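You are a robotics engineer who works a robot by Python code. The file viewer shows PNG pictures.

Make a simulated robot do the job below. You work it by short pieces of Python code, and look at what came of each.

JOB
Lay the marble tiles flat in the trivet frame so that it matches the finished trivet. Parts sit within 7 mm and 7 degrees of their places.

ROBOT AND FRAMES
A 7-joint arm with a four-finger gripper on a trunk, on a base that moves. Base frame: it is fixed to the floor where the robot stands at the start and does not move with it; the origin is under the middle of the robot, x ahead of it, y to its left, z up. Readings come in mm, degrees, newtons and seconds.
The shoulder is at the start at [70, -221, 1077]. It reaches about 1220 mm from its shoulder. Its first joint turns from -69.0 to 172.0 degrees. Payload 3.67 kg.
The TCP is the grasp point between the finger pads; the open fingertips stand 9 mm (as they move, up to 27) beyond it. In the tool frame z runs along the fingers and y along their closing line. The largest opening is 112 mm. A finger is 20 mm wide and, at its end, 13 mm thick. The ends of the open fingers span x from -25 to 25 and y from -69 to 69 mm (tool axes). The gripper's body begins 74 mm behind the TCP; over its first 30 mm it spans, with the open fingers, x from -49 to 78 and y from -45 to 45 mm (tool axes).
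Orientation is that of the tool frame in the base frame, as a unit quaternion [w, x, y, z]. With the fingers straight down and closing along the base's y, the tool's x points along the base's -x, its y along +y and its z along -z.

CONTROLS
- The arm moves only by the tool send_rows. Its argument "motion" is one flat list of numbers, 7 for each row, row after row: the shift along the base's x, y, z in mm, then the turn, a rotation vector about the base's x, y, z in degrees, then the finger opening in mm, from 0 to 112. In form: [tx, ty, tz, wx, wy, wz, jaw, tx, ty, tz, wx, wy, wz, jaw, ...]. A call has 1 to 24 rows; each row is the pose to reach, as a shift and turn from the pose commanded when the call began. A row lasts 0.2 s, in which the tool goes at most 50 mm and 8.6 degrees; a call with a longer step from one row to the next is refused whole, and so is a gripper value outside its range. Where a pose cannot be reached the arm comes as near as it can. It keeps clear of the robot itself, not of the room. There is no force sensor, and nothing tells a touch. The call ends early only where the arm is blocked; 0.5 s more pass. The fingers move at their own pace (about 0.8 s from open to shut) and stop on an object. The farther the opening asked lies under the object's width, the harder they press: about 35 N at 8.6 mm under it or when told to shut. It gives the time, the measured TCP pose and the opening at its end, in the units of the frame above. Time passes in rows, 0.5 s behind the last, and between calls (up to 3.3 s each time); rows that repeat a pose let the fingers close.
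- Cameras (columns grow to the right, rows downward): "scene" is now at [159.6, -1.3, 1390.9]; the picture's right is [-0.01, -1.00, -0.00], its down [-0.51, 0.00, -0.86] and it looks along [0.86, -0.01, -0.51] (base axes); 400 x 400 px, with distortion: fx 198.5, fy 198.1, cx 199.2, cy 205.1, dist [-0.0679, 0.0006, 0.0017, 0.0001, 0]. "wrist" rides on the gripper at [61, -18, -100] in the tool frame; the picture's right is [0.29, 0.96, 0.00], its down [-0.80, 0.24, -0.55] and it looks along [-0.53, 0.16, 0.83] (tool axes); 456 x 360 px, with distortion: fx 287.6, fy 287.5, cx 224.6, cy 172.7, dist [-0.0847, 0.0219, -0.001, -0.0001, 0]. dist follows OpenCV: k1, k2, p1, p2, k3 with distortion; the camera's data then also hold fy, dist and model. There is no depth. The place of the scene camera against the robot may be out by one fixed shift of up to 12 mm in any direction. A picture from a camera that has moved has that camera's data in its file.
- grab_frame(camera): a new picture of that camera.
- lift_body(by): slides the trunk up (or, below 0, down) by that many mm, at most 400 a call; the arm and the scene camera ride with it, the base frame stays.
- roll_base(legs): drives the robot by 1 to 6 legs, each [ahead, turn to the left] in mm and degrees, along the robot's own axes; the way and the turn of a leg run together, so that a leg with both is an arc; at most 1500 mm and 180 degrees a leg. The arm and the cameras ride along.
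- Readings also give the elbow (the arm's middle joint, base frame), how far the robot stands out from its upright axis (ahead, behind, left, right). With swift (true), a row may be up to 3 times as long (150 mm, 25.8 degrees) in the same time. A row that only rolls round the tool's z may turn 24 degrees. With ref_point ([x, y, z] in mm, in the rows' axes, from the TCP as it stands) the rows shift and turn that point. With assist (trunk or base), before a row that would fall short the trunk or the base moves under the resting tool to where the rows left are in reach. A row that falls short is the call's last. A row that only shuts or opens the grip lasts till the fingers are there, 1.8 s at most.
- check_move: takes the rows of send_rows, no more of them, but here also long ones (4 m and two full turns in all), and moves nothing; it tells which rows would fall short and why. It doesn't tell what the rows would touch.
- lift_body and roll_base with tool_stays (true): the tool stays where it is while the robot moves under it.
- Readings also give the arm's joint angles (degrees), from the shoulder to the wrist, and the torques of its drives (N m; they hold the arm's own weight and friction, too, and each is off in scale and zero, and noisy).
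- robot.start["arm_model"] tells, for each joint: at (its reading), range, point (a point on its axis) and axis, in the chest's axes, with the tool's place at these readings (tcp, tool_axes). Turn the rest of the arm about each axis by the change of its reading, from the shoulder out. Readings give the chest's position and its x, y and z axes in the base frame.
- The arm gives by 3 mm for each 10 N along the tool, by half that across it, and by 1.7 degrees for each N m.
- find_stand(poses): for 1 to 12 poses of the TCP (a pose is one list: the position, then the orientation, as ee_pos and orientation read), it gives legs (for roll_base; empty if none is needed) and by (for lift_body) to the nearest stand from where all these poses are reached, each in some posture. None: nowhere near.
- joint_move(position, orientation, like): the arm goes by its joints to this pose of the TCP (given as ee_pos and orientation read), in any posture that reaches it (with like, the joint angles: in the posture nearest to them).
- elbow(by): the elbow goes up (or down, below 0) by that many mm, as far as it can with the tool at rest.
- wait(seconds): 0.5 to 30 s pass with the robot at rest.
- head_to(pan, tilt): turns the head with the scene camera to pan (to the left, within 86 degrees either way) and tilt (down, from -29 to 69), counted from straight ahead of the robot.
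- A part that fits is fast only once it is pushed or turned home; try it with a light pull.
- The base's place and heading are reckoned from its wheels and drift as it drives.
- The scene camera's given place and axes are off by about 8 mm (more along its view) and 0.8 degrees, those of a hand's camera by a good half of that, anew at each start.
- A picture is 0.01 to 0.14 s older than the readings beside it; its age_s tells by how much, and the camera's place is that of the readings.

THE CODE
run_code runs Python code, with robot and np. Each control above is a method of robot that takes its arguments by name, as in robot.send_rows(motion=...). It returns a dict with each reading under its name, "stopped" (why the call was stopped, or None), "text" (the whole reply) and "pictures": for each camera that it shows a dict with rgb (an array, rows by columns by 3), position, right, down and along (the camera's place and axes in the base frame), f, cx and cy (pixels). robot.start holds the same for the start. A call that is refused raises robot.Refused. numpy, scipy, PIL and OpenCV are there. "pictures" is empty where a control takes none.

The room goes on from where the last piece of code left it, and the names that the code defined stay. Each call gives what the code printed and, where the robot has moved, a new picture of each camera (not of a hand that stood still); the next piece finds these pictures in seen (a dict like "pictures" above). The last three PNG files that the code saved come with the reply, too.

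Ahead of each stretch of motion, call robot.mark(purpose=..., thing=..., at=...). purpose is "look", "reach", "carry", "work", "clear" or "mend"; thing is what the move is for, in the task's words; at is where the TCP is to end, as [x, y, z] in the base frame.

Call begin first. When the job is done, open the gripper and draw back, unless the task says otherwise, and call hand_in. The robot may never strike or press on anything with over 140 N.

Request:
begin()

```text
The code runs in /workdir/runs/start0.
t: 0.0
ee_pos: [539.0, -499.1, 1172.0]
orientation: [0.0, 0.0, 1.0, -0.001]
gripper_width: 112.1
joint angles: [169.6, -2.3, -36.0, 110.7, 9.0, -62.5, -39.5]
joint torques: [20.9, -10.5, -1.87, -15.91, 0.01, -0.14, -0.09]
elbow: [194.5, -223.7, 1586.0]
trunk travel left (down, up): [-525.0, 315.0]
robot x, y, heading: [2.2, 1.1, -0.1]
stands out: [605.0, 280.0, 300.0, 578.0]
chest position: [-0.2, -1.3, 1077.4]
chest axes: [[1.0, 0.0, -0.0001], [0.0, 1.0, 0.0004], [0.0001, -0.0004, 1.0]]
head pan, tilt: [-0.4, 30.7]
at 0 s; pictures: scene, wrist
```

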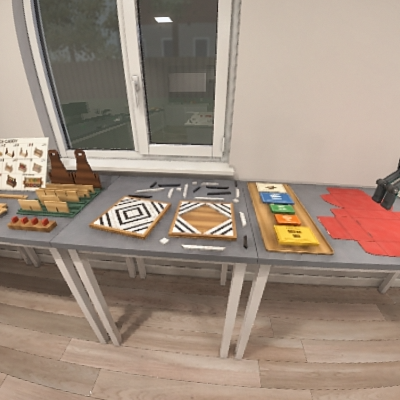

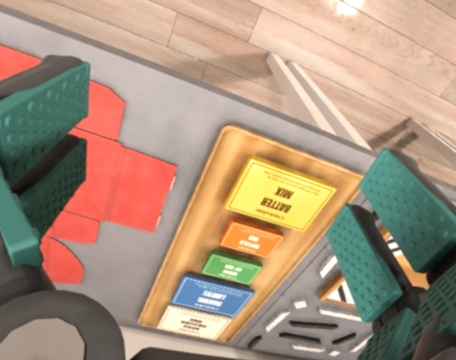

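```python
from PIL import Image
import cv2, json
s=robot.start
print(s.keys())
for k,v in s.items():
    if k not in('pictures','text'): print(k,v)
for n,p in s['pictures'].items():
    print(n,{k:(v if k!='rgb' else v.shape) for k,v in p.items()})
im=s['pictures']['scene']['rgb']
Image.fromarray(im[160:280,70:270]).resize((1400,840),Image.BICUBIC).save('a.png')
```

```text
dict_keys(['stopped', 'text', 't', 'ee_pos', 'orientation', 'gripper_width', 'joint angles', 'joint torques', 'elbow', 'trunk travel left (down, up)', 'robot x, y, heading', 'stands out', 'chest position', 'chest axes', 'head pan, tilt', 'pictures', 'arm_model'])
stopped None
t 0.0
ee_pos [539.0, -499.1, 1172.0]
orientation [0.0, 0.0, 1.0, -0.001]
gripper_width 112.1
joint angles [169.6, -2.3, -36.0, 110.7, 9.0, -62.5, -39.5]
joint torques [20.9, -10.5, -1.87, -15.91, 0.01, -0.14, -0.09]
elbow [194.5, -223.7, 1586.0]
trunk travel left (down, up) [-525.0, 315.0]
robot x, y, heading [2.2, 1.1, -0.1]
stands out [605.0, 280.0, 300.0, 578.0]
chest position [-0.2, -1.3, 1077.4]
chest axes [[1.0, 0.0, -0.0001], [0.0, 1.0, 0.0004], [0.0001, -0.0004, 1.0]]
head pan, tilt [-0.4, 30.7]
arm_model {'at': [169.6, -2.34, -36.03, 110.68, 8.99, -62.51, -39.5], 'range': [[-66.0, 170.0], [-23.0, 147.0], [-147.0, 147.0], [2.0, 144.0], [-164.0, 164.0], [-115.0, 115.0], [-172.0, 172.0]], 'point': [[69.9, -135.8, 0.1], [69.9, -221.1, 0.2], [98.0, -214.6, 153.5], [192.9, -221.1, 506.7], [314.5, -314.0, 467.9], [538.0, -498.3, 317.4], [538.0, -498.3, 262.4]], 'axis': [[0.0, -1.0, 0.0004], [0.9836, -0.0001, -0.1805], [0.1803, 0.0412, 0.9827], [0.5726, 0.8079, -0.139], [0.6846, -0.5645, -0.4612], [-0.6361, -0.7716, 0.0003], [0.0001, -0.0004, -1.0]], 'slides': [False, False, False, False, False, False, False], 'tcp': [538.0, -498.4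, 95.9], 'tool_axes': [[-1.0, 0.0, -0.0001], [0.0, 1.0, -0.0004], [0.0001, -0.0004, -1.0]]}
scene {'position': array([ 1.5960e+02, -1.3000e+00,  1.3909e+03]), 'right': array([-7.6e-03, -1.0e+00, -4.0e-04]), 'down': array([-0.5105,  0.0042, -0.8599]), 'along': array([ 0.8599, -0.0063, -0.5105]), 'f': 198.5, 'cx': 199.2, 'cy': 205.1, 'fy': 198.1, 'dist': array([-0.0679,  0.0006,  0.0017,  0.0001,  0.    ]), 'model': 'radial', 'age_s': 0.075, 'rgb': (400, 400, 3)}
wrist {'position': array([ 476.8, -517.3, 1272.5]), 'right': array([-2.876e-01,  9.577e-01, -3.000e-04]), 'down': array([0.797 , 0.2394, 0.5545]), 'along': array([ 0.5311,  0.1592, -0.8321]), 'f': 287.6, 'cx': 224.6, 'cy': 172.7, 'fy': 287.5, 'dist': array([-0.0847,  0.0219, -0.001 , -0.0001,  0.    ]), 'model': 'radial', 'age_s': 0.085, 'rgb': (360, 456, 3)}
at 0 s; pictures: a.png
```

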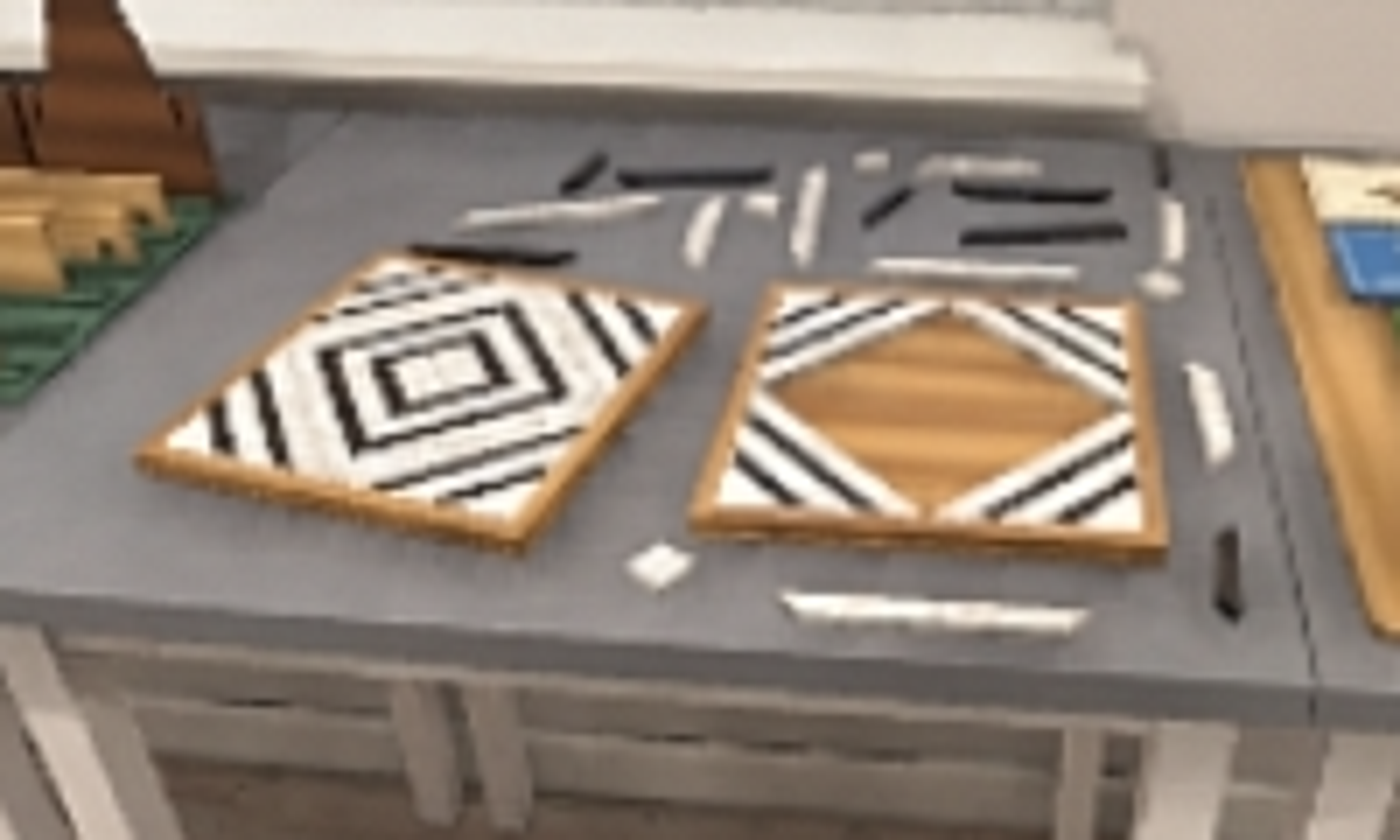

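```python
from scipy.spatial.transform import Rotation as Rot
np.set_printoptions(precision=2,suppress=True,linewidth=160)
def Kof(p): return np.array([[p['f'],0,p['cx']],[0,p['fy'],p['cy']],[0,0,1.]])
def Rof(p):
    R=np.array([p['right'],p['down'],p['along']],float).T
    u,_,vt=np.linalg.svd(R); return u@vt
def rays(p,uv):
    uv=np.array(uv,float).reshape(-1,1,2)
    n=cv2.undistortPointsIter(uv,Kof(p),np.array(p['dist'],float),None,None,(3,50,1e-9)).reshape(-1,2)
    d=np.c_[n,np.ones(len(n))]@Rof(p).T
    return d/np.linalg.norm(d,axis=1)[:,None]
def onz(p,uv,z):
    d=rays(p,uv); o=np.array(p['position'],float)
    return o+d*((z-o[2])/d[:,2])[:,None]
def proj(p,X):
    X=np.array(X,float).reshape(-1,3)
    c=(X-np.array(p['position']))@Rof(p)
    x=c[:,0]/c[:,2];y=c[:,1]/c[:,2];k1,k2,p1,p2,k3=p['dist'];r2=x*x+y*y
    g=1+k1*r2+k2*r2*r2+k3*r2**3
    xd=x*g+2*p1*x*y+p2*(r2+2*x*x); yd=y*g+p1*(r2+2*y*y)+2*p2*x*y
    return np.c_[p['f']*xd+p['cx'],p['fy']*yd+p['cy']]
def tri(obs):
    A=np.zeros((3,3));b=np.zeros(3)
    for p,uv in obs:
        d=rays(p,uv)[0];M=np.eye(3)-np.outer(d,d);A+=M;b+=M@np.array(p['position'])
    X=np.linalg.solve(A,b)
    return X,[ (proj(p,X)[0]-uv).round(1) for p,uv in obs]
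def zoom(p,box,s,name,grid=10):
    x0,y0,x1,y1=box
    im=np.ascontiguousarray(cv2.resize(p['rgb'][y0:y1,x0:x1],None,fx=s,fy=s,interpolation=cv2.INTER_CUBIC))
    if grid:
        for x in range(-(-x0//grid)*grid,x1,grid):
            X=int((x-x0+.5)*s); cv2.line(im,(X,0),(X,8),(255,0,0),1); cv2.putText(im,str(x),(X-10,20),0,.35,(255,0,0),1)
        for y in range(-(-y0//grid)*grid,y1,grid):
            Y=int((y-y0+.5)*s); cv2.line(im,(0,Y),(8,Y),(255,0,0),1); cv2.putText(im,str(y),(10,Y+4),0,.35,(255,0,0),1)
    Image.fromarray(im).save(name)
S0=s['pictures']['scene'];W0=s['pictures']['wrist']
zoom(S0,(220,170,400,280),7,'a.png')
zoom(W0,(120,100,420,360),4,'b.png',20)
```

```text
at 0 s; pictures: a.png, b.png
```

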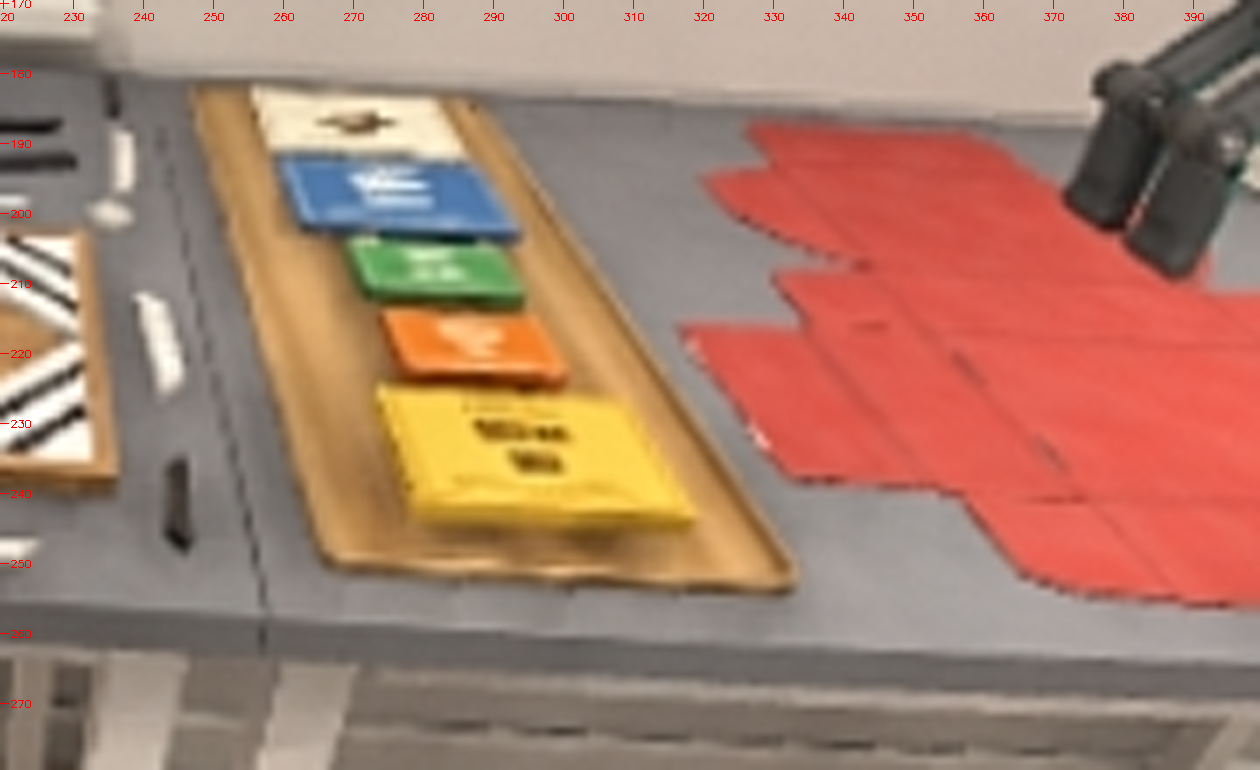

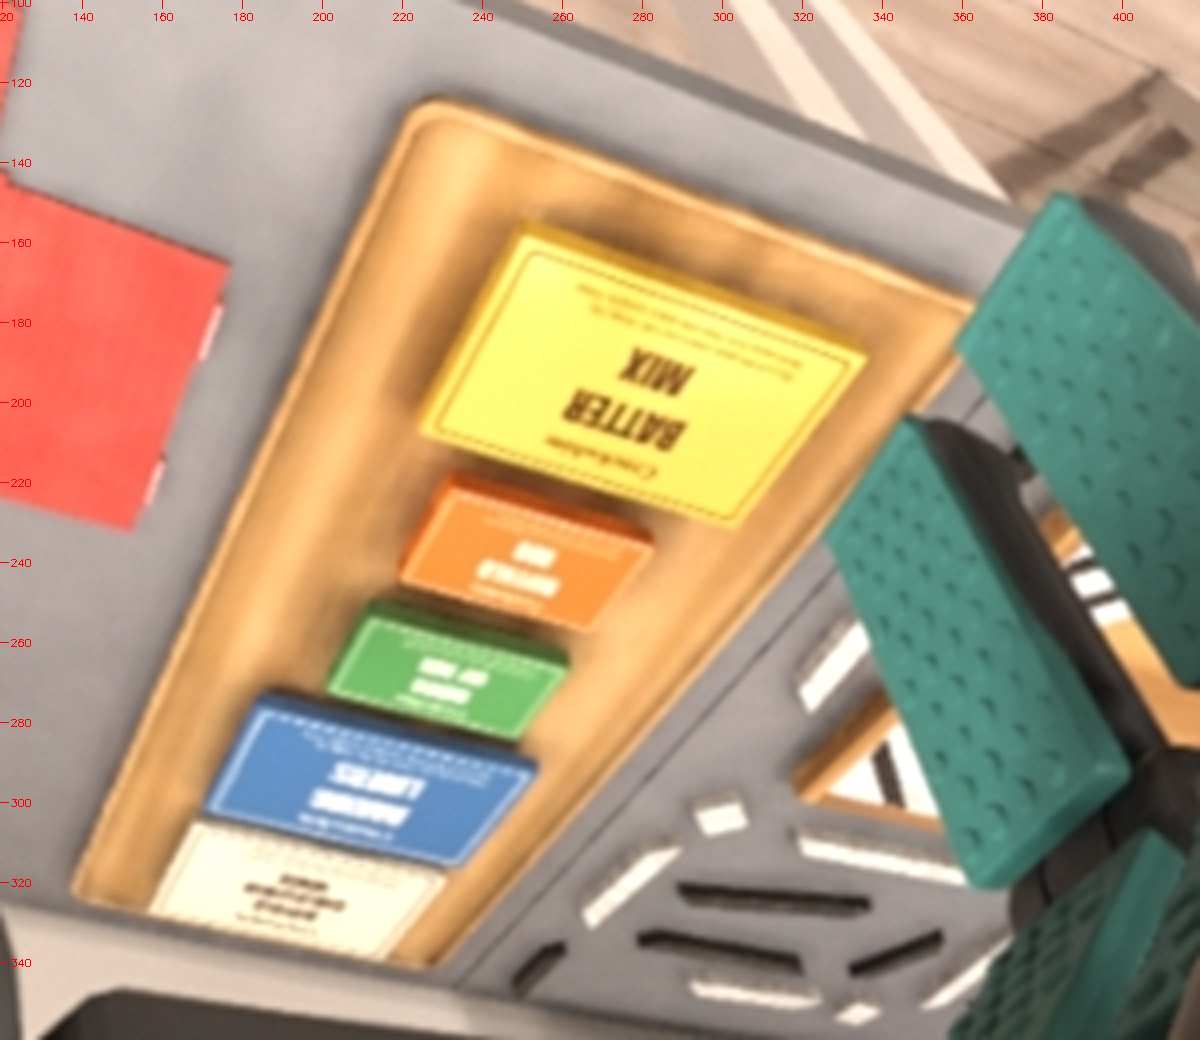

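```python
for a,b in [((316.5,216),(152.5,232)),((332,238),(177,165.5)),((235,199.7),(299.5,303.5)),((318.5,243),(249.5,158)),((273.5,225),(304,231))]:
    print(tri([(S0,a),(W0,b)]))
def topview(p,z,xr,yr,sc,name=None,grid=50):
    # image up = +x, image left = +y
    xs=np.arange(xr[1],xr[0],-1/sc); ys=np.arange(yr[1],yr[0],-1/sc)
    X,Y=np.meshgrid(xs,ys,indexing='ij')
    P=np.c_[X.ravel(),Y.ravel(),np.full(X.size,z)]
    uv=proj(p,P).astype(np.float32)
    c=(P-np.array(p['position']))@Rof(p)
    bad=(c[:,2]<=0)|((c[:,0]**2+c[:,1]**2)>2.6*c[:,2]**2)
    uv[bad]=-100
    im=cv2.remap(p['rgb'],uv[:,0].reshape(X.shape),uv[:,1].reshape(X.shape),cv2.INTER_CUBIC)
    if name:
        o=im.copy()
        if grid:
            for x in range(int(-(-xr[0]//grid)*grid),int(xr[1]),grid):
                r=int((xr[1]-x)*sc); cv2.line(o,(0,r),(10,r),(255,0,0),1); cv2.putText(o,str(x),(12,r+4),0,.4,(255,0,0),1)
            for y in range(int(-(-yr[0]//grid)*grid),int(yr[1]),grid):
                c_=int((yr[1]-y)*sc); cv2.line(o,(c_,0),(c_,10),(255,0,0),1); cv2.putText(o,str(y),(c_-12,22),0,.4,(255,0,0),1)
        Image.fromarray(o).save(name)
    return im
```

```text
(array([ 876.66, -533.86,  903.55]), [array([0.2, 0.5]), array([0. , 1.4])])
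(array([ 724.59, -518.58,  902.8 ]), [array([0.5, 0.7]), array([0.3, 2.1])])
(array([1002.3 , -183.47,  914.19]), [array([0.2, 1.1]), array([0.2, 2.6])])
(array([ 666.22, -423.75,  930.21]), [array([0.7, 1.1]), array([0.4, 2.9])])
(array([ 767.78, -292.78,  936.23]), [array([0.2, 0.7]), array([0.2, 1.7])])
at 0 s; pictures: none, as the robot has not moved
```

```python
_=topview(S0,905,(560,1260),(-350,550),1.5,'a.png')
```

```text
at 0 s; pictures: a.png
```

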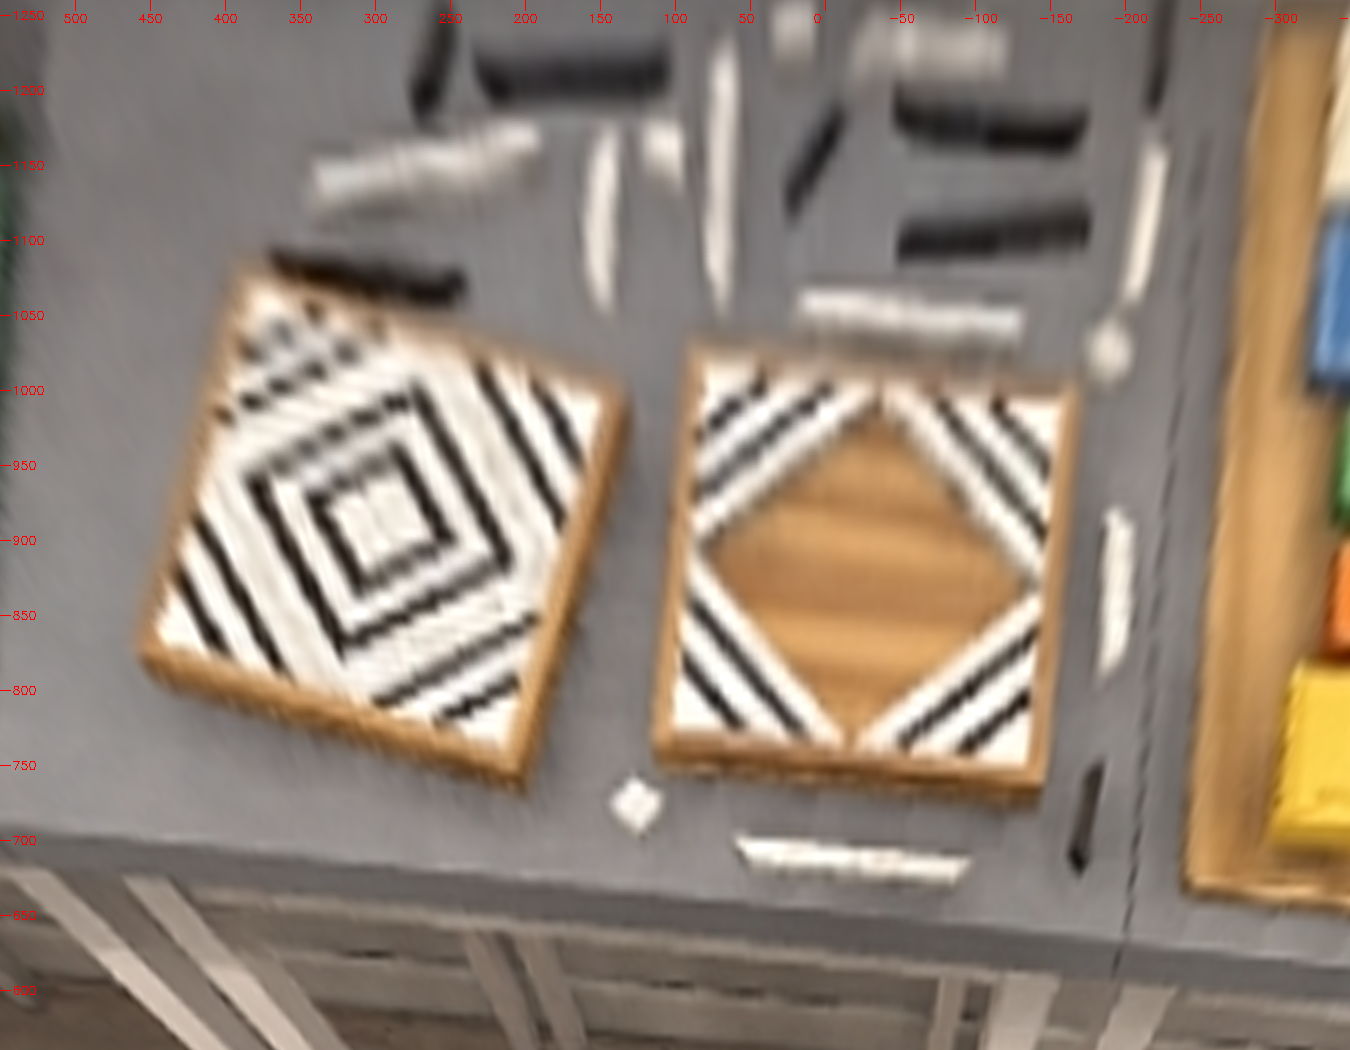

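```python
R0=np.diag([-1.,1,-1])
def Rz(a): return Rot.from_euler('z',a,degrees=True).as_matrix()
def Ryaw(a): return Rz(a)@R0
def quat(R):
    q=Rot.from_matrix(R).as_quat(); return [float(q[3]),float(q[0]),float(q[1]),float(q[2])]
def Rq(q): return Rot.from_quat([q[1],q[2],q[3],q[0]]).as_matrix()
poses=[[1230,260,920]+quat(Ryaw(0)),[1220,-220,920]+quat(Ryaw(0)),[1210,165,920]+quat(Ryaw(90)),[1150,265,920]+quat(Ryaw(-80)),[685,-20,920]+quat(Ryaw(85)),[715,-175,920]+quat(Ryaw(0)),[725,125,920]+quat(Ryaw(45)),[880,-25,920]+quat(Ryaw(40)),[880,-25,920]+quat(Ryaw(-50))]
r=robot.find_stand(poses=poses); print(r)
zoom(S0,(0,100,400,400),3,'a.png',20)
```

```text
{'stopped': None, 'text': 'legs: [[0.0, 26.6], [503.1, 0.0], [0.0, -11.6]]\nby: -300.0', 'legs': [[0.0, 26.6], [503.1, 0.0], [0.0, -11.6]], 'by': -300.0, 'pictures': {}}
at 0 s; pictures: scene, wrist, a.png
```

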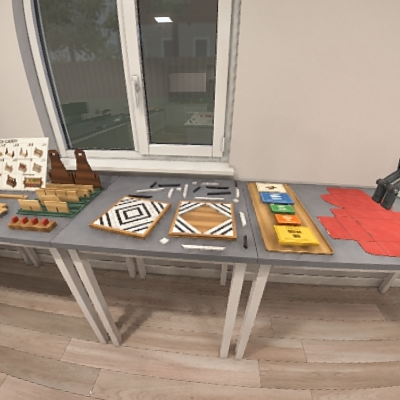

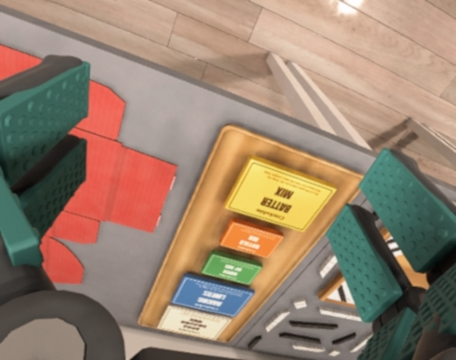

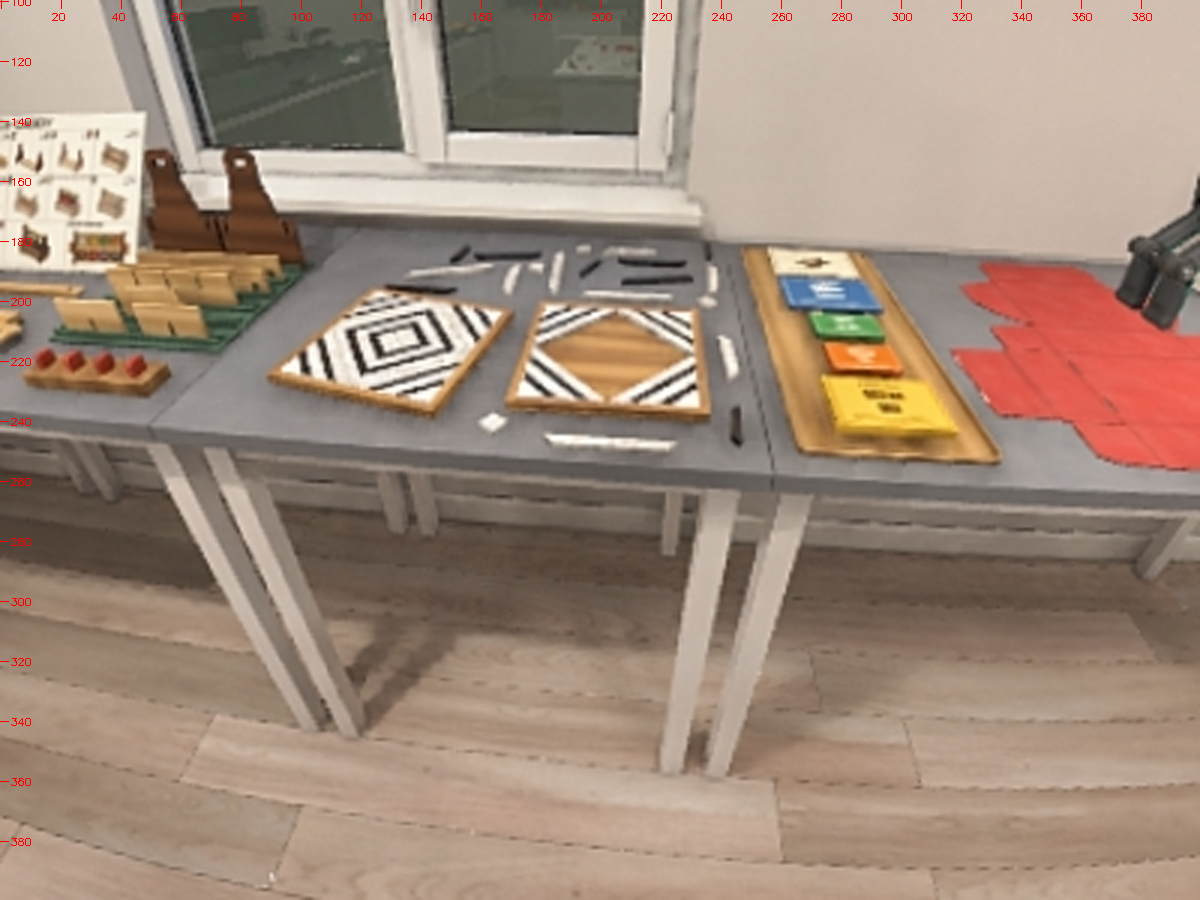

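```python
from scipy.optimize import least_squares
AM=s['arm_model']; q_at=np.array(AM['at']); PT=np.array(AM['point']); AX=np.array(AM['axis']); AX/=np.linalg.norm(AX,axis=1)[:,None]
RNG=np.array(AM['range']); TCP0=np.array(AM['tcp']); TA0=np.array(AM['tool_axes']).T
def rod(a,t):
    K=np.array([[0,-a[2],a[1]],[a[2],0,-a[0]],[-a[1],a[0],0]]); return np.eye(3)+np.sin(t)*K+(1-np.cos(t))*K@K
def fk(q,jac=False):
    R=np.eye(3);t=np.zeros(3);ps=[];ax=[]
    for i in range(7):
        ps.append(R@PT[i]+t);ax.append(R@AX[i])
        Ri=rod(AX[i],np.radians(q[i]-q_at[i])); t=R@(PT[i]-Ri@PT[i])+t; R=R@Ri
    p=R@TCP0+t
    if jac:
        J=np.array([np.r_[np.cross(ax[i],p-ps[i]),ax[i]*300] for i in range(7)]).T*np.pi/180
        return p,R@TA0,ps,J
    return p,R@TA0,ps
def ik(p,R,q0,it=60,w=0.15):
    q=np.array(q0,float);mid=RNG.mean(1);hw=(RNG[:,1]-RNG[:,0])/2
    for k in range(it):
        pp,RR,ps,J=fk(q,True)
        e=np.r_[p-pp,Rot.from_matrix(R@RR.T).as_rotvec()*300]
        Ji=J.T@np.linalg.inv(J@J.T+0.05*np.eye(6))
        u=(q-mid)/hw
        dq=Ji@e+(np.eye(7)-Ji@J)@(-u**7*40*w)*(k<it-8)
        m=np.abs(dq).max()
        if m>10:dq*=10/m
        q=np.clip(q+dq,RNG[:,0],RNG[:,1])
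    pp,RR,ps=fk(q)
    return q,np.linalg.norm(p-pp),ps[3]
tests=[(1220,260,0),(1210,-220,0),(1200,165,90),(1140,265,-80),(1075,305,80),(680,-20,85),(680,-20,-95),(710,-175,0),(720,125,45),(880,-25,40),(880,-25,-50),(820,-25,130),(820,-25,-140)]
for (bx,by,h,lift) in [(280,200,0,0),(300,200,0,0),(300,200,0,150),(300,200,0,300),(300,130,10,0),(300,130,10,150),(300,250,-6,0),(330,250,-6,200),(260,100,20,0),(260,100,20,200)]:
    out=[]
    for x,y,a in tests:
        Rb=Rz(h); p=Rb.T@(np.array([x,y,920.])-[bx,by,1077+lift]); 
        q,e,el=ik(p,Rb.T@Ryaw(a),q_at)
        out.append((round(e),int(np.minimum(q-RNG[:,0],RNG[:,1]-q).min()),int(np.argmin(np.minimum(q-RNG[:,0],RNG[:,1]-q)))+1,int(el[2]+1077+lift)))
    print((bx,by,h,lift),out)
print(onz(S0,[(224,357),(116,344),(238,358),(105,342),(223,284),(140,277)],0))
print(onz(S0,[(257,257),(51,241),(235,180),(120,176)],905))
```

```text
(280, 200, 0, 0) [(0, 11, 2, 1310), (0, 27, 2, 1339), (0, 19, 2, 1350), (0, 11, 2, 1379), (0, 16, 2, 1400), (66, 0, 4, 1581), (66, 0, 4, 1573), (0, 2, 4, 1560), (0, 2, 4, 1568), (0, 14, 1, 1533), (0, 14, 2, 1527), (0, 11, 1, 1530), (0, 11, 1, 1539)]
(300, 200, 0, 0) [(0, 12, 2, 1330), (0, 26, 2, 1356), (0, 20, 2, 1366), (0, 11, 2, 1393), (0, 16, 2, 1411), (89, 0, 1, 1582), (90, 0, 1, 1574), (3, 0, 4, 1563), (0, 0, 4, 1571), (0, 13, 1, 1539), (0, 13, 1, 1533), (0, 9, 4, 1536), (0, 9, 4, 1544)]
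(300, 200, 0, 150) [(0, 11, 2, 1399), (0, 28, 2, 1425), (0, 18, 2, 1435), (0, 9, 2, 1462), (0, 13, 2, 1479), (91, 0, 4, 1628), (89, 0, 4, 1594), (0, 0, 4, 1621), (0, 1, 4, 1621), (0, 17, 4, 1599), (0, 14, 2, 1593), (0, 9, 4, 1610), (0, 9, 4, 1604)]
(300, 200, 0, 300) [(0, 8, 2, 1437), (0, 29, 2, 1465), (0, 17, 2, 1476), (0, 7, 2, 1503), (0, 10, 2, 1521), (0, 1, 4, 1594), (0, 1, 4, 1517), (0, 7, 4, 1612), (0, 8, 4, 1607), (0, 23, 2, 1620), (0, 21, 2, 1620), (0, 16, 4, 1622), (0, 13, 2, 1615)]
(300, 130, 10, 0) [(0, 14, 2, 1348), (0, 29, 2, 1389), (0, 23, 2, 1387), (0, 12, 2, 1405), (0, 17, 2, 1422), (124, 0, 1, 1582), (124, 0, 1, 1571), (82, 0, 4, 1570), (5, 0, 4, 1573), (0, 11, 1, 1548), (0, 12, 1, 1540), (0, 5, 4, 1552), (0, 5, 4, 1549)]
(300, 130, 10, 150) [(0, 12, 2, 1417), (0, 31, 2, 1459), (0, 21, 2, 1456), (0, 10, 2, 1473), (0, 14, 2, 1491), (141, 0, 4, 1634), (139, 0, 4, 1621), (78, 0, 4, 1626), (0, 0, 4, 1621), (0, 13, 4, 1607), (0, 13, 4, 1601), (0, 5, 4, 1617), (0, 5, 4, 1611)]
(300, 250, -6, 0) [(0, 11, 2, 1317), (0, 25, 2, 1327), (0, 18, 2, 1351), (0, 11, 2, 1385), (0, 15, 2, 1405), (57, 0, 4, 1579), (57, 0, 4, 1570), (0, 4, 4, 1557), (0, 1, 4, 1570), (0, 15, 1, 1532), (0, 15, 2, 1527), (0, 12, 1, 1523), (0, 11, 1, 1539)]
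(330, 250, -6, 200) [(0, 10, 2, 1429), (0, 26, 2, 1439), (0, 17, 2, 1461), (0, 8, 2, 1490), (0, 11, 2, 1506), (70, 0, 4, 1618), (67, 0, 4, 1563), (0, 3, 4, 1622), (0, 0, 4, 1620), (0, 18, 4, 1611), (0, 15, 2, 1607), (0, 10, 4, 1619), (0, 10, 4, 1617)]
(260, 100, 20, 0) [(0, 16, 2, 1338), (0, 35, 2, 1383), (0, 27, 2, 1383), (0, 12, 2, 1394), (0, 20, 2, 1422), (116, 0, 1, 1582), (122, 0, 1, 1569), (77, 0, 4, 1564), (0, 0, 4, 1571), (0, 12, 1, 1544), (0, 13, 4, 1529), (0, 5, 1, 1555), (0, 5, 4, 1538)]
(260, 100, 20, 200) [(0, 15, 2, 1422), (0, 40, 2, 1471), (0, 27, 2, 1469), (0, 11, 2, 1478), (0, 17, 2, 1507), (100, 0, 4, 1617), (95, 0, 4, 1551), (48, 0, 4, 1617), (0, 2, 4, 1622), (0, 15, 4, 1615), (0, 15, 4, 1610), (0, 7, 4, 1621), (0, 8, 4, 1616)]
[[ 683.59 -156.05    0.  ]
 [ 754.36  530.61    0.  ]
 [ 675.97 -240.82    0.  ]
 [ 763.97  607.17    0.  ]
 [1221.12 -205.58    0.  ]
 [1294.4   499.75    0.  ]]
[[ 635.54 -198.33  905.  ]
 [ 716.11  558.81  905.  ]
 [1278.19 -228.87  905.  ]
 [1353.92  504.1   905.  ]]
at 0 s; pictures: none, as the robot has not moved
```

```python
res=[]
tests=[(1215,260,0),(1205,-220,0),(1195,165,90),(1075,305,80),(680,-20,85),(680,-20,-95),(710,-175,0),(720,125,45),(880,-25,40),(880,-25,-50)]
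for h in (0,15,30):
  for sx in (290,310,330,350):
    for sy in (-60,0,60):
      for lift in (200,280):
        Rb=Rz(h); b=np.array([sx,sy,0])-Rb@np.array([70,-221,0])
        out=[]
        for x,y,a in tests:
            p=Rb.T@(np.array([x,y,920.])-[b[0],b[1],1077+lift]); 
            q,e,el=ik(p,Rb.T@Ryaw(a),q_at,it=40)
            mg=np.minimum(q-RNG[:,0],RNG[:,1]-q)
            out.append(mg.min()-e)
        res.append((round(min(out),1),h,sx,sy,lift,b[:2].round(),np.round(out)))
res.sort(key=lambda r:-r[0])
for r in res[:20]:print(r)
```

```text
(np.float64(9.1), 15, 290, 60, 280, array([165., 255.]), array([20., 30., 33., 22.,  9.,  9., 19., 13., 34., 32.]))
(np.float64(9.1), 30, 290, 60, 280, array([119., 216.]), array([33., 30., 47., 34.,  9.,  9., 19., 13., 34., 34.]))
(np.float64(8.4), 15, 290, -60, 280, array([165., 135.]), array([ 9., 41., 25., 15.,  8.,  8., 13., 17., 31., 22.]))
(np.float64(8.4), 30, 290, -60, 280, array([119.,  96.]), array([ 9., 42., 39., 27.,  8.,  8., 13., 17., 33., 33.]))
(np.float64(8.3), 15, 290, 0, 280, array([165., 195.]), array([17., 38., 29., 18.,  8.,  8., 16., 15., 33., 27.]))
(np.float64(8.3), 30, 290, 0, 280, array([119., 156.]), array([28., 38., 43., 30.,  8.,  8., 16., 15., 33., 33.]))
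(np.float64(7.6), 0, 290, 60, 280, array([220., 281.]), array([ 8., 30., 20., 11.,  9.,  9., 19., 13., 29., 20.]))
(np.float64(6.9), 0, 310, 60, 280, array([240., 281.]), array([ 8., 35., 20., 11.,  7.,  7., 17., 11., 29., 22.]))
(np.float64(6.9), 15, 310, 60, 280, array([185., 255.]), array([19., 39., 33., 21.,  7.,  7., 17., 11., 31., 31.]))
(np.float64(6.9), 30, 310, 60, 280, array([139., 216.]), array([32., 39., 47., 34.,  7.,  7., 17., 11., 31., 31.]))
(np.float64(6.2), 15, 310, -60, 280, array([185., 135.]), array([14., 40., 25., 15.,  6.,  6., 11., 15., 31., 23.]))
(np.float64(6.2), 30, 310, -60, 280, array([139.,  96.]), array([27., 49., 39., 26.,  6.,  6., 11., 15., 31., 31.]))
(np.float64(6.1), 15, 310, 0, 280, array([185., 195.]), array([16., 45., 29., 18.,  6.,  6., 14., 13., 30., 28.]))
(np.float64(6.1), 30, 310, 0, 280, array([139., 156.]), array([29., 45., 43., 30.,  6.,  6., 14., 13., 30., 30.]))
(np.float64(5.0), 0, 290, 60, 200, array([220., 281.]), array([ 8., 34., 20., 12.,  5.,  5., 15.,  9., 27., 18.]))
(np.float64(5.0), 0, 310, 0, 280, array([240., 221.]), array([ 5., 31., 17.,  8.,  6.,  6., 14., 12., 24., 17.]))
(np.float64(5.0), 15, 290, 60, 200, array([165., 255.]), array([19., 37., 33., 22.,  5.,  5., 15.,  9., 31., 28.]))
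(np.float64(5.0), 30, 290, 60, 200, array([119., 216.]), array([32., 37., 47., 34.,  5.,  5., 15.,  9., 31., 31.]))
(np.float64(4.9), 0, 290, 0, 280, array([220., 221.]), array([ 5., 31., 16.,  9.,  8.,  8., 16., 11., 23., 16.]))
(np.float64(4.8), 0, 330, 60, 280, array([260., 281.]), array([ 8., 35., 20., 11.,  5.,  5., 15.,  9., 29., 23.]))
at 0 s; pictures: none, as the robot has not moved
```

```python
for h in (35,45,55):
  for sx in (300,320):
    for lift in (220,270):
        Rb=Rz(h); off=Rb@np.array([70,-221,0]); bx=sx-off[0]; b=np.array([bx,bx*np.tan(np.radians(h/2))])
        out=[]
        for x,y,a in tests:
            p=Rb.T@(np.array([x,y,920.])-[b[0],b[1],1077+lift]); 
            q,e,el=ik(p,Rb.T@Ryaw(a),q_at,it=40)
            mg=np.minimum(q-RNG[:,0],RNG[:,1]-q)
            out.append((int(mg.min()-e),int(mg.argmin()+1),int(el[2]+1077+lift)))
        print(h,sx,lift,b.round(),out)
```

```text
35 300 220 [116.  37.] [(18, 4, 1261), (51, 4, 1395), (40, 2, 1377), (28, 2, 1441), (4, 4, 1622), (4, 4, 1601), (8, 4, 1622), (15, 4, 1617), (29, 4, 1595), (29, 2, 1575)]
35 300 270 [116.  37.] [(5, 4, 1248), (48, 4, 1405), (40, 2, 1385), (28, 2, 1453), (7, 4, 1619), (7, 4, 1577), (10, 4, 1621), (18, 4, 1621), (31, 4, 1603), (31, 4, 1589)]
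35 320 220 [136.  43.] [(28, 2, 1316), (55, 2, 1415), (40, 2, 1404), (27, 2, 1459), (2, 4, 1621), (2, 4, 1592), (5, 4, 1622), (13, 4, 1620), (26, 4, 1600), (26, 4, 1584)]
35 320 270 [136.  43.] [(27, 4, 1319), (54, 4, 1426), (41, 2, 1414), (27, 2, 1471), (5, 4, 1616), (5, 4, 1563), (8, 4, 1619), (15, 4, 1622), (29, 4, 1608), (29, 4, 1598)]
45 300 220 [94. 39.] [(28, 4, 1298), (50, 4, 1390), (47, 4, 1390), (38, 2, 1456), (4, 4, 1622), (4, 4, 1603), (8, 4, 1622), (13, 4, 1619), (29, 4, 1596), (29, 4, 1577)]
45 300 270 [94. 39.] [(21, 4, 1297), (46, 4, 1400), (44, 4, 1399), (39, 2, 1468), (6, 4, 1618), (6, 4, 1583), (11, 4, 1622), (16, 4, 1622), (31, 4, 1604), (31, 4, 1592)]
45 320 220 [114.  47.] [(38, 4, 1337), (55, 4, 1410), (52, 2, 1415), (38, 2, 1473), (1, 4, 1620), (1, 4, 1596), (6, 4, 1622), (10, 4, 1621), (26, 4, 1602), (26, 4, 1586)]
45 320 270 [114.  47.] [(34, 4, 1345), (52, 4, 1422), (51, 4, 1426), (39, 2, 1485), (4, 4, 1615), (4, 4, 1575), (9, 4, 1621), (13, 4, 1622), (28, 4, 1609), (28, 4, 1600)]
55 300 220 [79. 41.] [(34, 4, 1322), (47, 4, 1384), (50, 4, 1401), (50, 2, 1469), (3, 4, 1621), (3, 4, 1613), (5, 1, 1622), (11, 4, 1621), (27, 1, 1597), (29, 4, 1579)]
55 300 270 [79. 41.] [(30, 4, 1327), (44, 4, 1393), (47, 4, 1411), (51, 2, 1481), (6, 4, 1617), (6, 4, 1604), (8, 1, 1622), (14, 4, 1622), (31, 4, 1605), (31, 4, 1594)]
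55 320 220 [99. 51.] [(43, 4, 1356), (49, 1, 1404), (55, 1, 1425), (49, 2, 1486), (1, 4, 1619), (1, 4, 1611), (3, 1, 1622), (9, 4, 1622), (25, 1, 1602), (26, 4, 1588)]
55 320 270 [99. 51.] [(40, 4, 1365), (50, 4, 1415), (54, 4, 1436), (50, 2, 1498), (4, 4, 1613), (4, 4, 1601), (6, 1, 1622), (11, 4, 1622), (28, 4, 1610), (28, 4, 1602)]
at 0 s; pictures: none, as the robot has not moved
```

```python
LOG=[]   # every wrist picture with the readings beside it
def show(r): print({k:r[k] for k in r if k not in('pictures','text','joint torques','chest axes','stands out')})
robot.mark(purpose="reach",thing="marble tiles and trivet frame",at=[830,68,1172])
r=robot.roll_base(legs=[[107,45]]); show(r)
r=robot.head_to(pan=-42,tilt=42); show(r)
print(list(r['pictures']))
```

```text
{'stopped': None, 't': 2.5, 'ee_pos': [832.1, 61.0, 1173.3], 'orientation': [-0.001, -0.378, 0.926, 0.001], 'gripper_width': 112.1, 'joint angles': [169.6, -2.3, -36.0, 110.6, 8.9, -62.5, -39.5], 'elbow': [392.7, 17.6, 1583.1], 'trunk travel left (down, up)': [-525.0, 315.0], 'robot x, y, heading': [98.1, 41.6, 44.5], 'chest position': [98.4, 39.0, 1076.2], 'head pan, tilt': [-0.4, 30.7]}
{'stopped': None, 't': 4.0, 'ee_pos': [830.9, 63.1, 1171.7], 'orientation': [-0.001, -0.378, 0.926, 0.0], 'gripper_width': 112.1, 'joint angles': [169.6, -2.3, -36.0, 110.6, 9.0, -62.5, -39.5], 'elbow': [391.5, 14.5, 1581.6], 'trunk travel left (down, up)': [-525.0, 315.0], 'robot x, y, heading': [98.1, 41.6, 44.5], 'chest position': [96.8, 39.2, 1077.0], 'head pan, tilt': [-42.0, 42.1]}
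[]
at 4 s; pictures: scene, wrist
```

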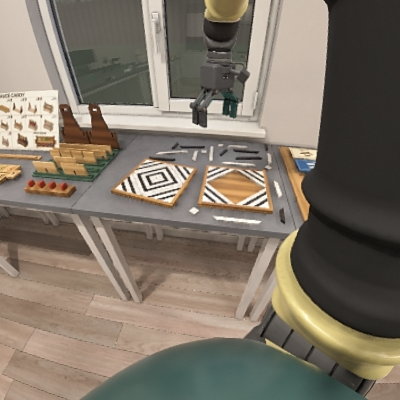

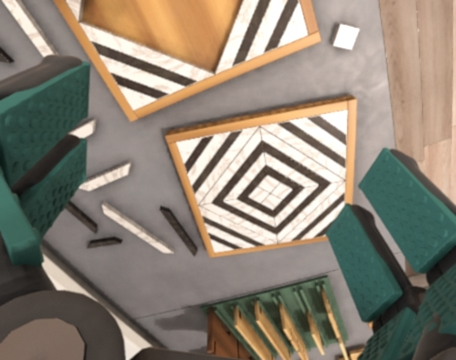

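```python
W1=seen['wrist'];S1=seen['scene']
print({k:v for k,v in W1.items() if k!='rgb'})
last=r
LOG.append(dict(p=W1,r=r,tag='W1'))
zoom(W1,(140,80,380,280),5,'a.png',20)
zoom(W1,(0,0,380,270),3,'b.png',20)
_=topview(W1,920,(660,1260),(-150,500),2,'c.png')
```

```text
{'position': array([ 800.7,    8.2, 1272.8]), 'right': array([-0.88,  0.48,  0.  ]), 'down': array([0.4 , 0.73, 0.55]), 'along': array([ 0.26,  0.49, -0.83]), 'f': 287.6, 'cx': 224.6, 'cy': 172.7, 'fy': 287.5, 'dist': array([-0.08,  0.02, -0.  , -0.  ,  0.  ]), 'model': 'radial', 'age_s': 0.069}
at 4 s; pictures: a.png, b.png, c.png
```

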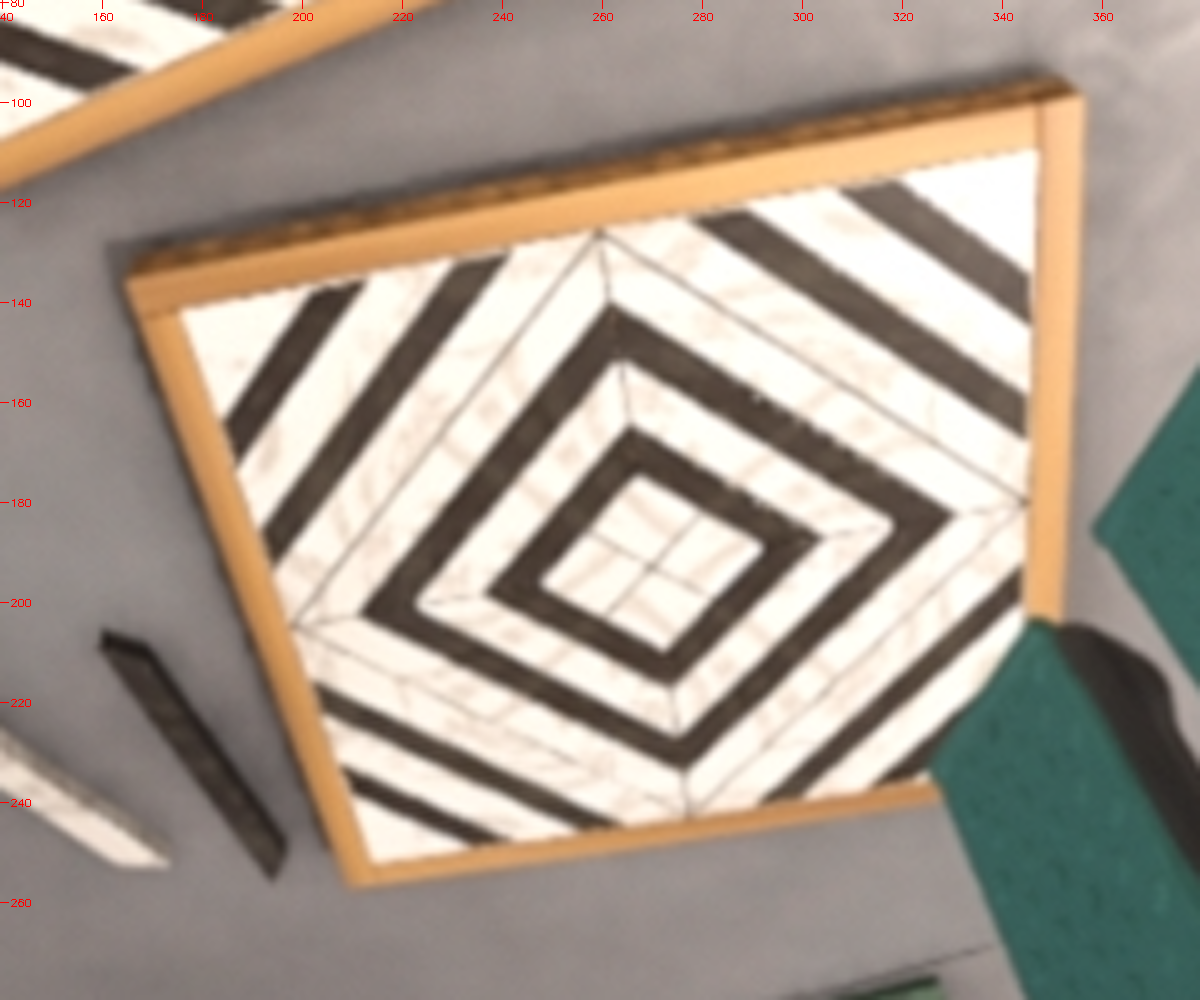

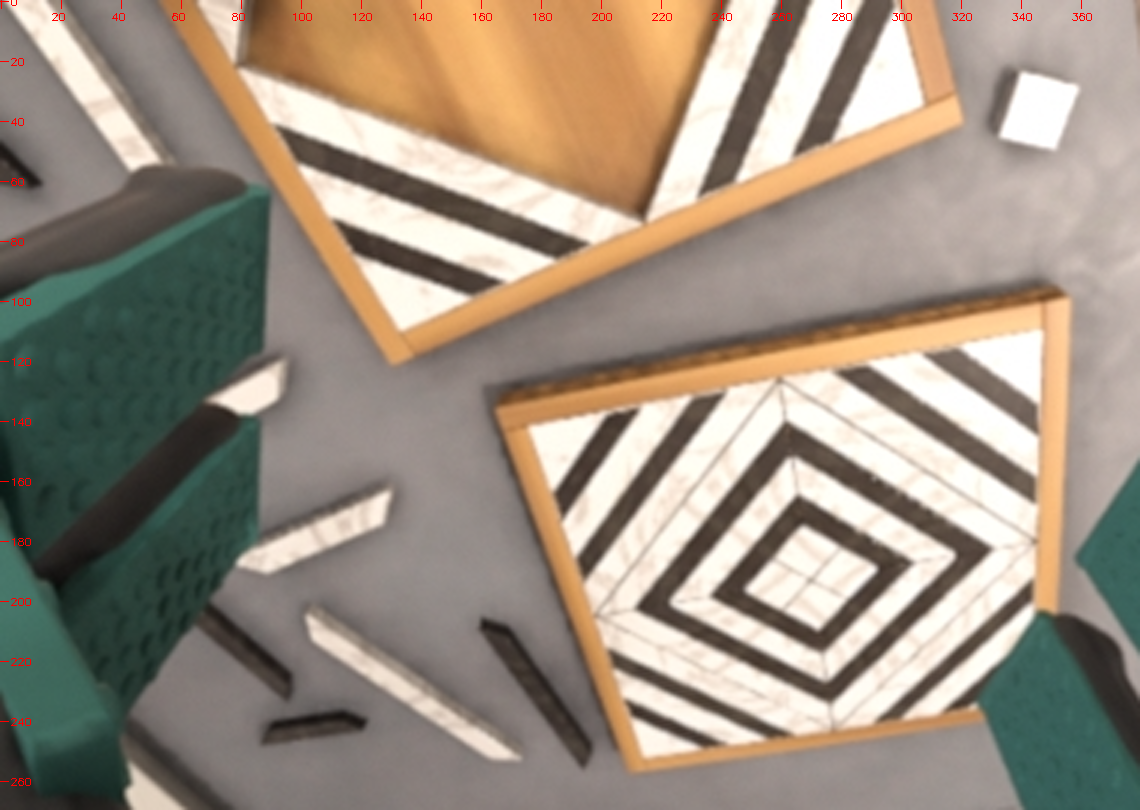

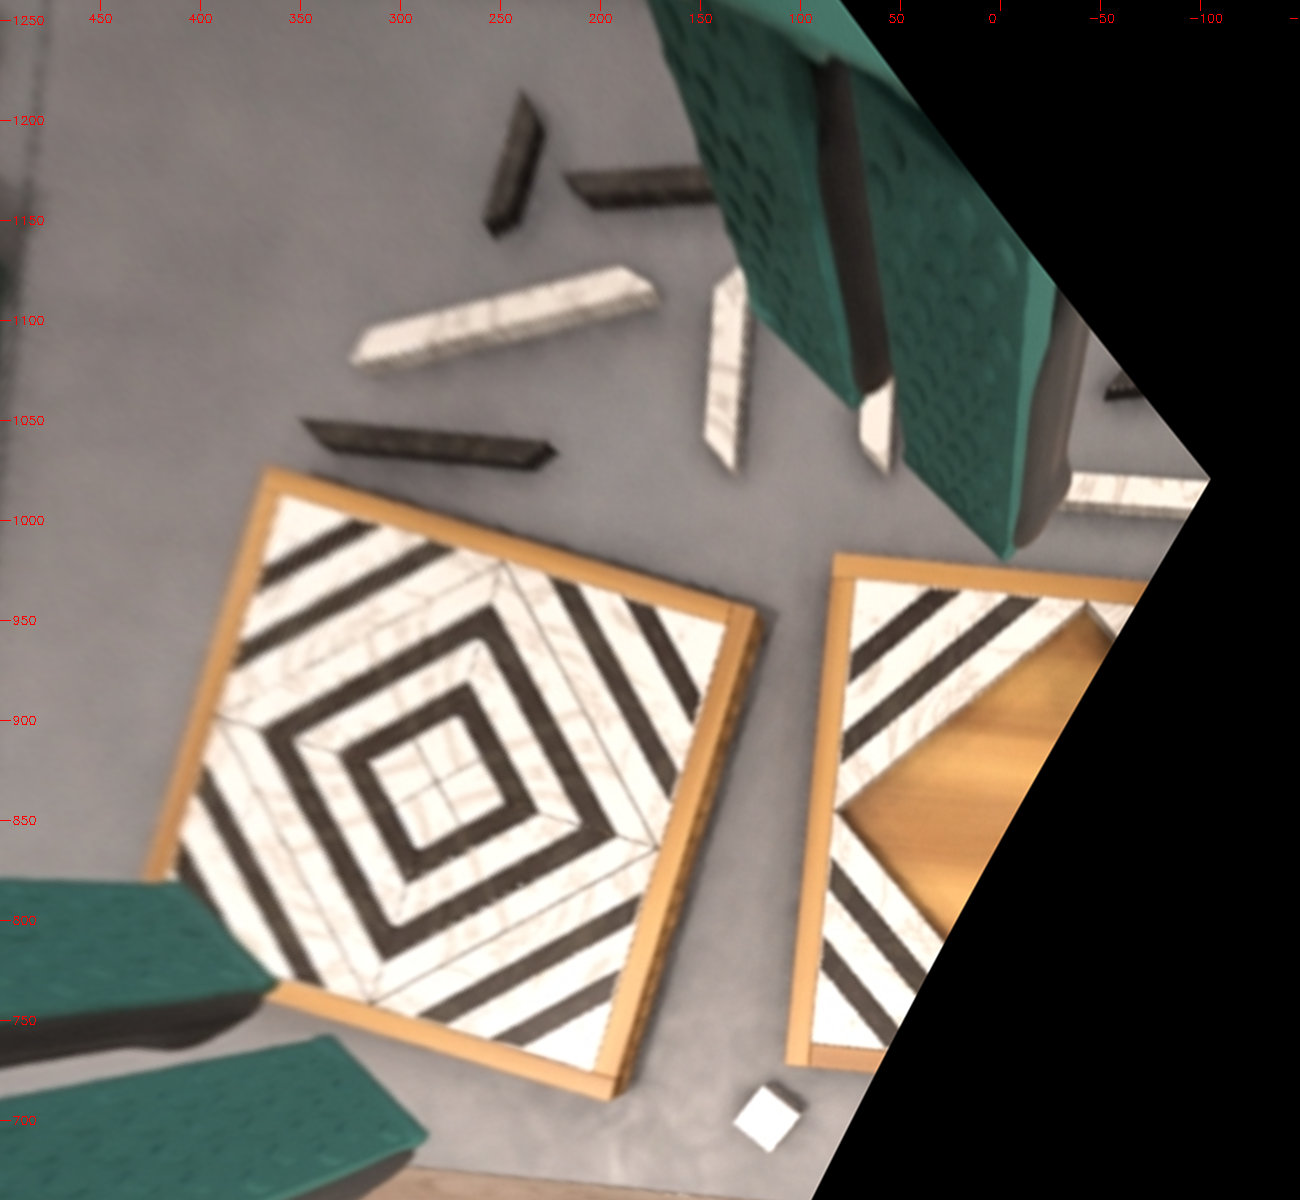

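```python
ST=dict(p=None,R=None,jaw=112.,r=None)
def meas(r): return np.array(r['ee_pos'],float),Rq(r['orientation'])
def yaw_of(R): return np.degrees(np.arctan2(-R[1,0],-R[0,0]))
def tilt_of(R): return np.degrees(np.array([R[0,2],R[1,2]]))
def sync(r):
    p,R=meas(r); ST['p']=p; ST['R']=R; ST['r']=r
def make_rows(way,vmax=45,wmax=8.0,ease=True,nmin=1,jaw_lead=1.0):
    """way: list of (p,R,jaw) after the present command; a rounded, eased path through them"""
    P=[ST['p']]+[np.array(w[0],float) for w in way]; Rs=[ST['R']]+[w[1] for w in way]; J=[ST['jaw']]+[w[2] for w in way]
    seg=[max(np.linalg.norm(P[i+1]-P[i])/(way[i][3] if len(way[i])>3 else vmax),np.degrees(Rot.from_matrix(Rs[i+1]@Rs[i].T).magnitude())/wmax,1e-3) for i in range(len(way))]
    T=np.r_[0,np.cumsum(seg)]; tot=T[-1]
    n=max(nmin,int(np.ceil(tot+(1.0 if ease and tot>1.5 else 0))))
    if ease and tot>1.5:
        v=np.ones(n); v[0]=.55; v[-1]=.45
        ts=np.cumsum(v)/v.sum()*tot
    else: ts=np.arange(1,n+1)/n*tot
    rows=[]
    for t in ts:
        i=min(np.searchsorted(T,t-1e-9,side='right')-1,len(way)-1); u=min(1,(t-T[i])/seg[i])
        p=P[i]+(P[i+1]-P[i])*u
        R=Rot.from_rotvec(Rot.from_matrix(Rs[i+1]@Rs[i].T).as_rotvec()*u).as_matrix()@Rs[i]
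        rows.append((p,R,J[i]+(J[i+1]-J[i])*u))
    return rows
def flat(rows):
    out=[]
    for p,R,j in rows:
        out+=list(p-ST['p'])+list(np.degrees(Rot.from_matrix(R@ST['R'].T).as_rotvec()))+[j]
    return [round(float(x),3) for x in out]
def send(rows,tag='',quiet=False):
    assert len(rows)<=24,len(rows)
    r=robot.send_rows(motion=flat(rows))
    ST['p'],ST['R'],ST['jaw']=np.array(rows[-1][0],float),rows[-1][1],rows[-1][2]; ST['r']=r
    p,R=meas(r)
    if 'wrist' in r['pictures']: LOG.append(dict(p=r['pictures']['wrist'],r={k:v for k,v in r.items() if k!='pictures'},tag=tag,cmd=(ST['p'].copy(),ST['R'].copy(),ST['jaw']),scene=r['pictures'].get('scene')))
    if not quiet: print(f"[{len(LOG)-1}] {tag} n={len(rows)} t={r['t']} stop={r['stopped']} pos={p} err={p-ST['p']} yaw={yaw_of(R):.2f} rerr={np.degrees(Rot.from_matrix(R@ST['R'].T).as_rotvec())} jaw={r['gripper_width']} q={r['joint angles']}")
    if r['stopped']: print('STOPPED',r['text'])
    return r
def go(way,tag='',**k): return send(make_rows(way,**k),tag)
robot.mark(purpose="reach",thing="long white marble strip",at=[1015,-55,1000])
r=robot.lift_body(by=260,tool_stays=True); show(r); sync(r)
way=[([885,-105,1120],Ryaw(68),112)]
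print(robot.check_move(motion=flat(make_rows(way)))['text'])
```

```text
{'stopped': None, 't': 8.4, 'ee_pos': [831.6, 62.7, 1171.4], 'orientation': [-0.001, -0.38, 0.925, 0.0], 'gripper_width': 112.1, 'joint angles': [154.0, 8.3, -31.0, 122.3, 12.6, -31.9, -42.1], 'elbow': [547.7, 43.3, 1782.6], 'trunk travel left (down, up)': [-785.0, 55.0], 'robot x, y, heading': [98.1, 41.6, 44.5], 'chest position': [97.7, 40.1, 1335.3], 'head pan, tilt': [-42.0, 42.1]}
every row is in reach
at 8 s; pictures: scene, wrist
```

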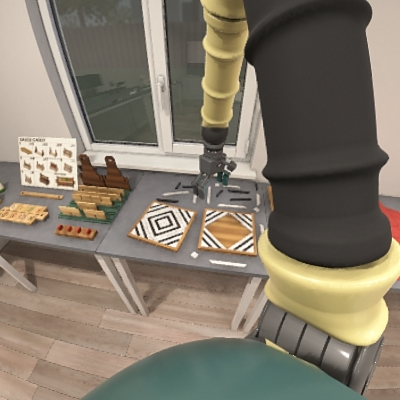

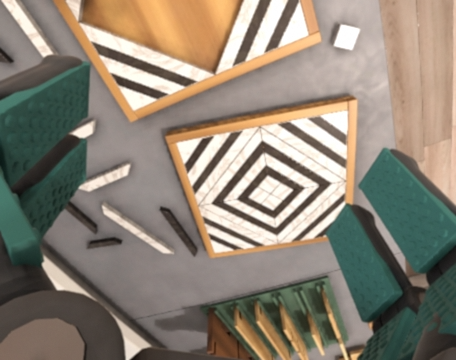

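```python
LOG.append(dict(p=seen['wrist'],r=r,tag='W1b',scene=seen['scene']))
r=go([([890,-100,1110],Ryaw(66),112)],'over frame')
W=LOG[-1]['p']
zoom(W,(0,0,456,360),3,'a.png',20)
_=topview(W,920,(700,1100),(-200,150),3,'c.png')
```

```text
[1] over frame n=6 t=10.1 stop=None pos=[ 890.3 -100.8 1110.7] err=[ 0.3 -0.8  0.7] yaw=66.08 rerr=[-0.06  0.1   0.08] jaw=112.1 q=[155.9, 26.8, -41.1, 116.7, -5.0, -28.2, -64.7]
at 10 s; pictures: scene, wrist, a.png, c.png
```

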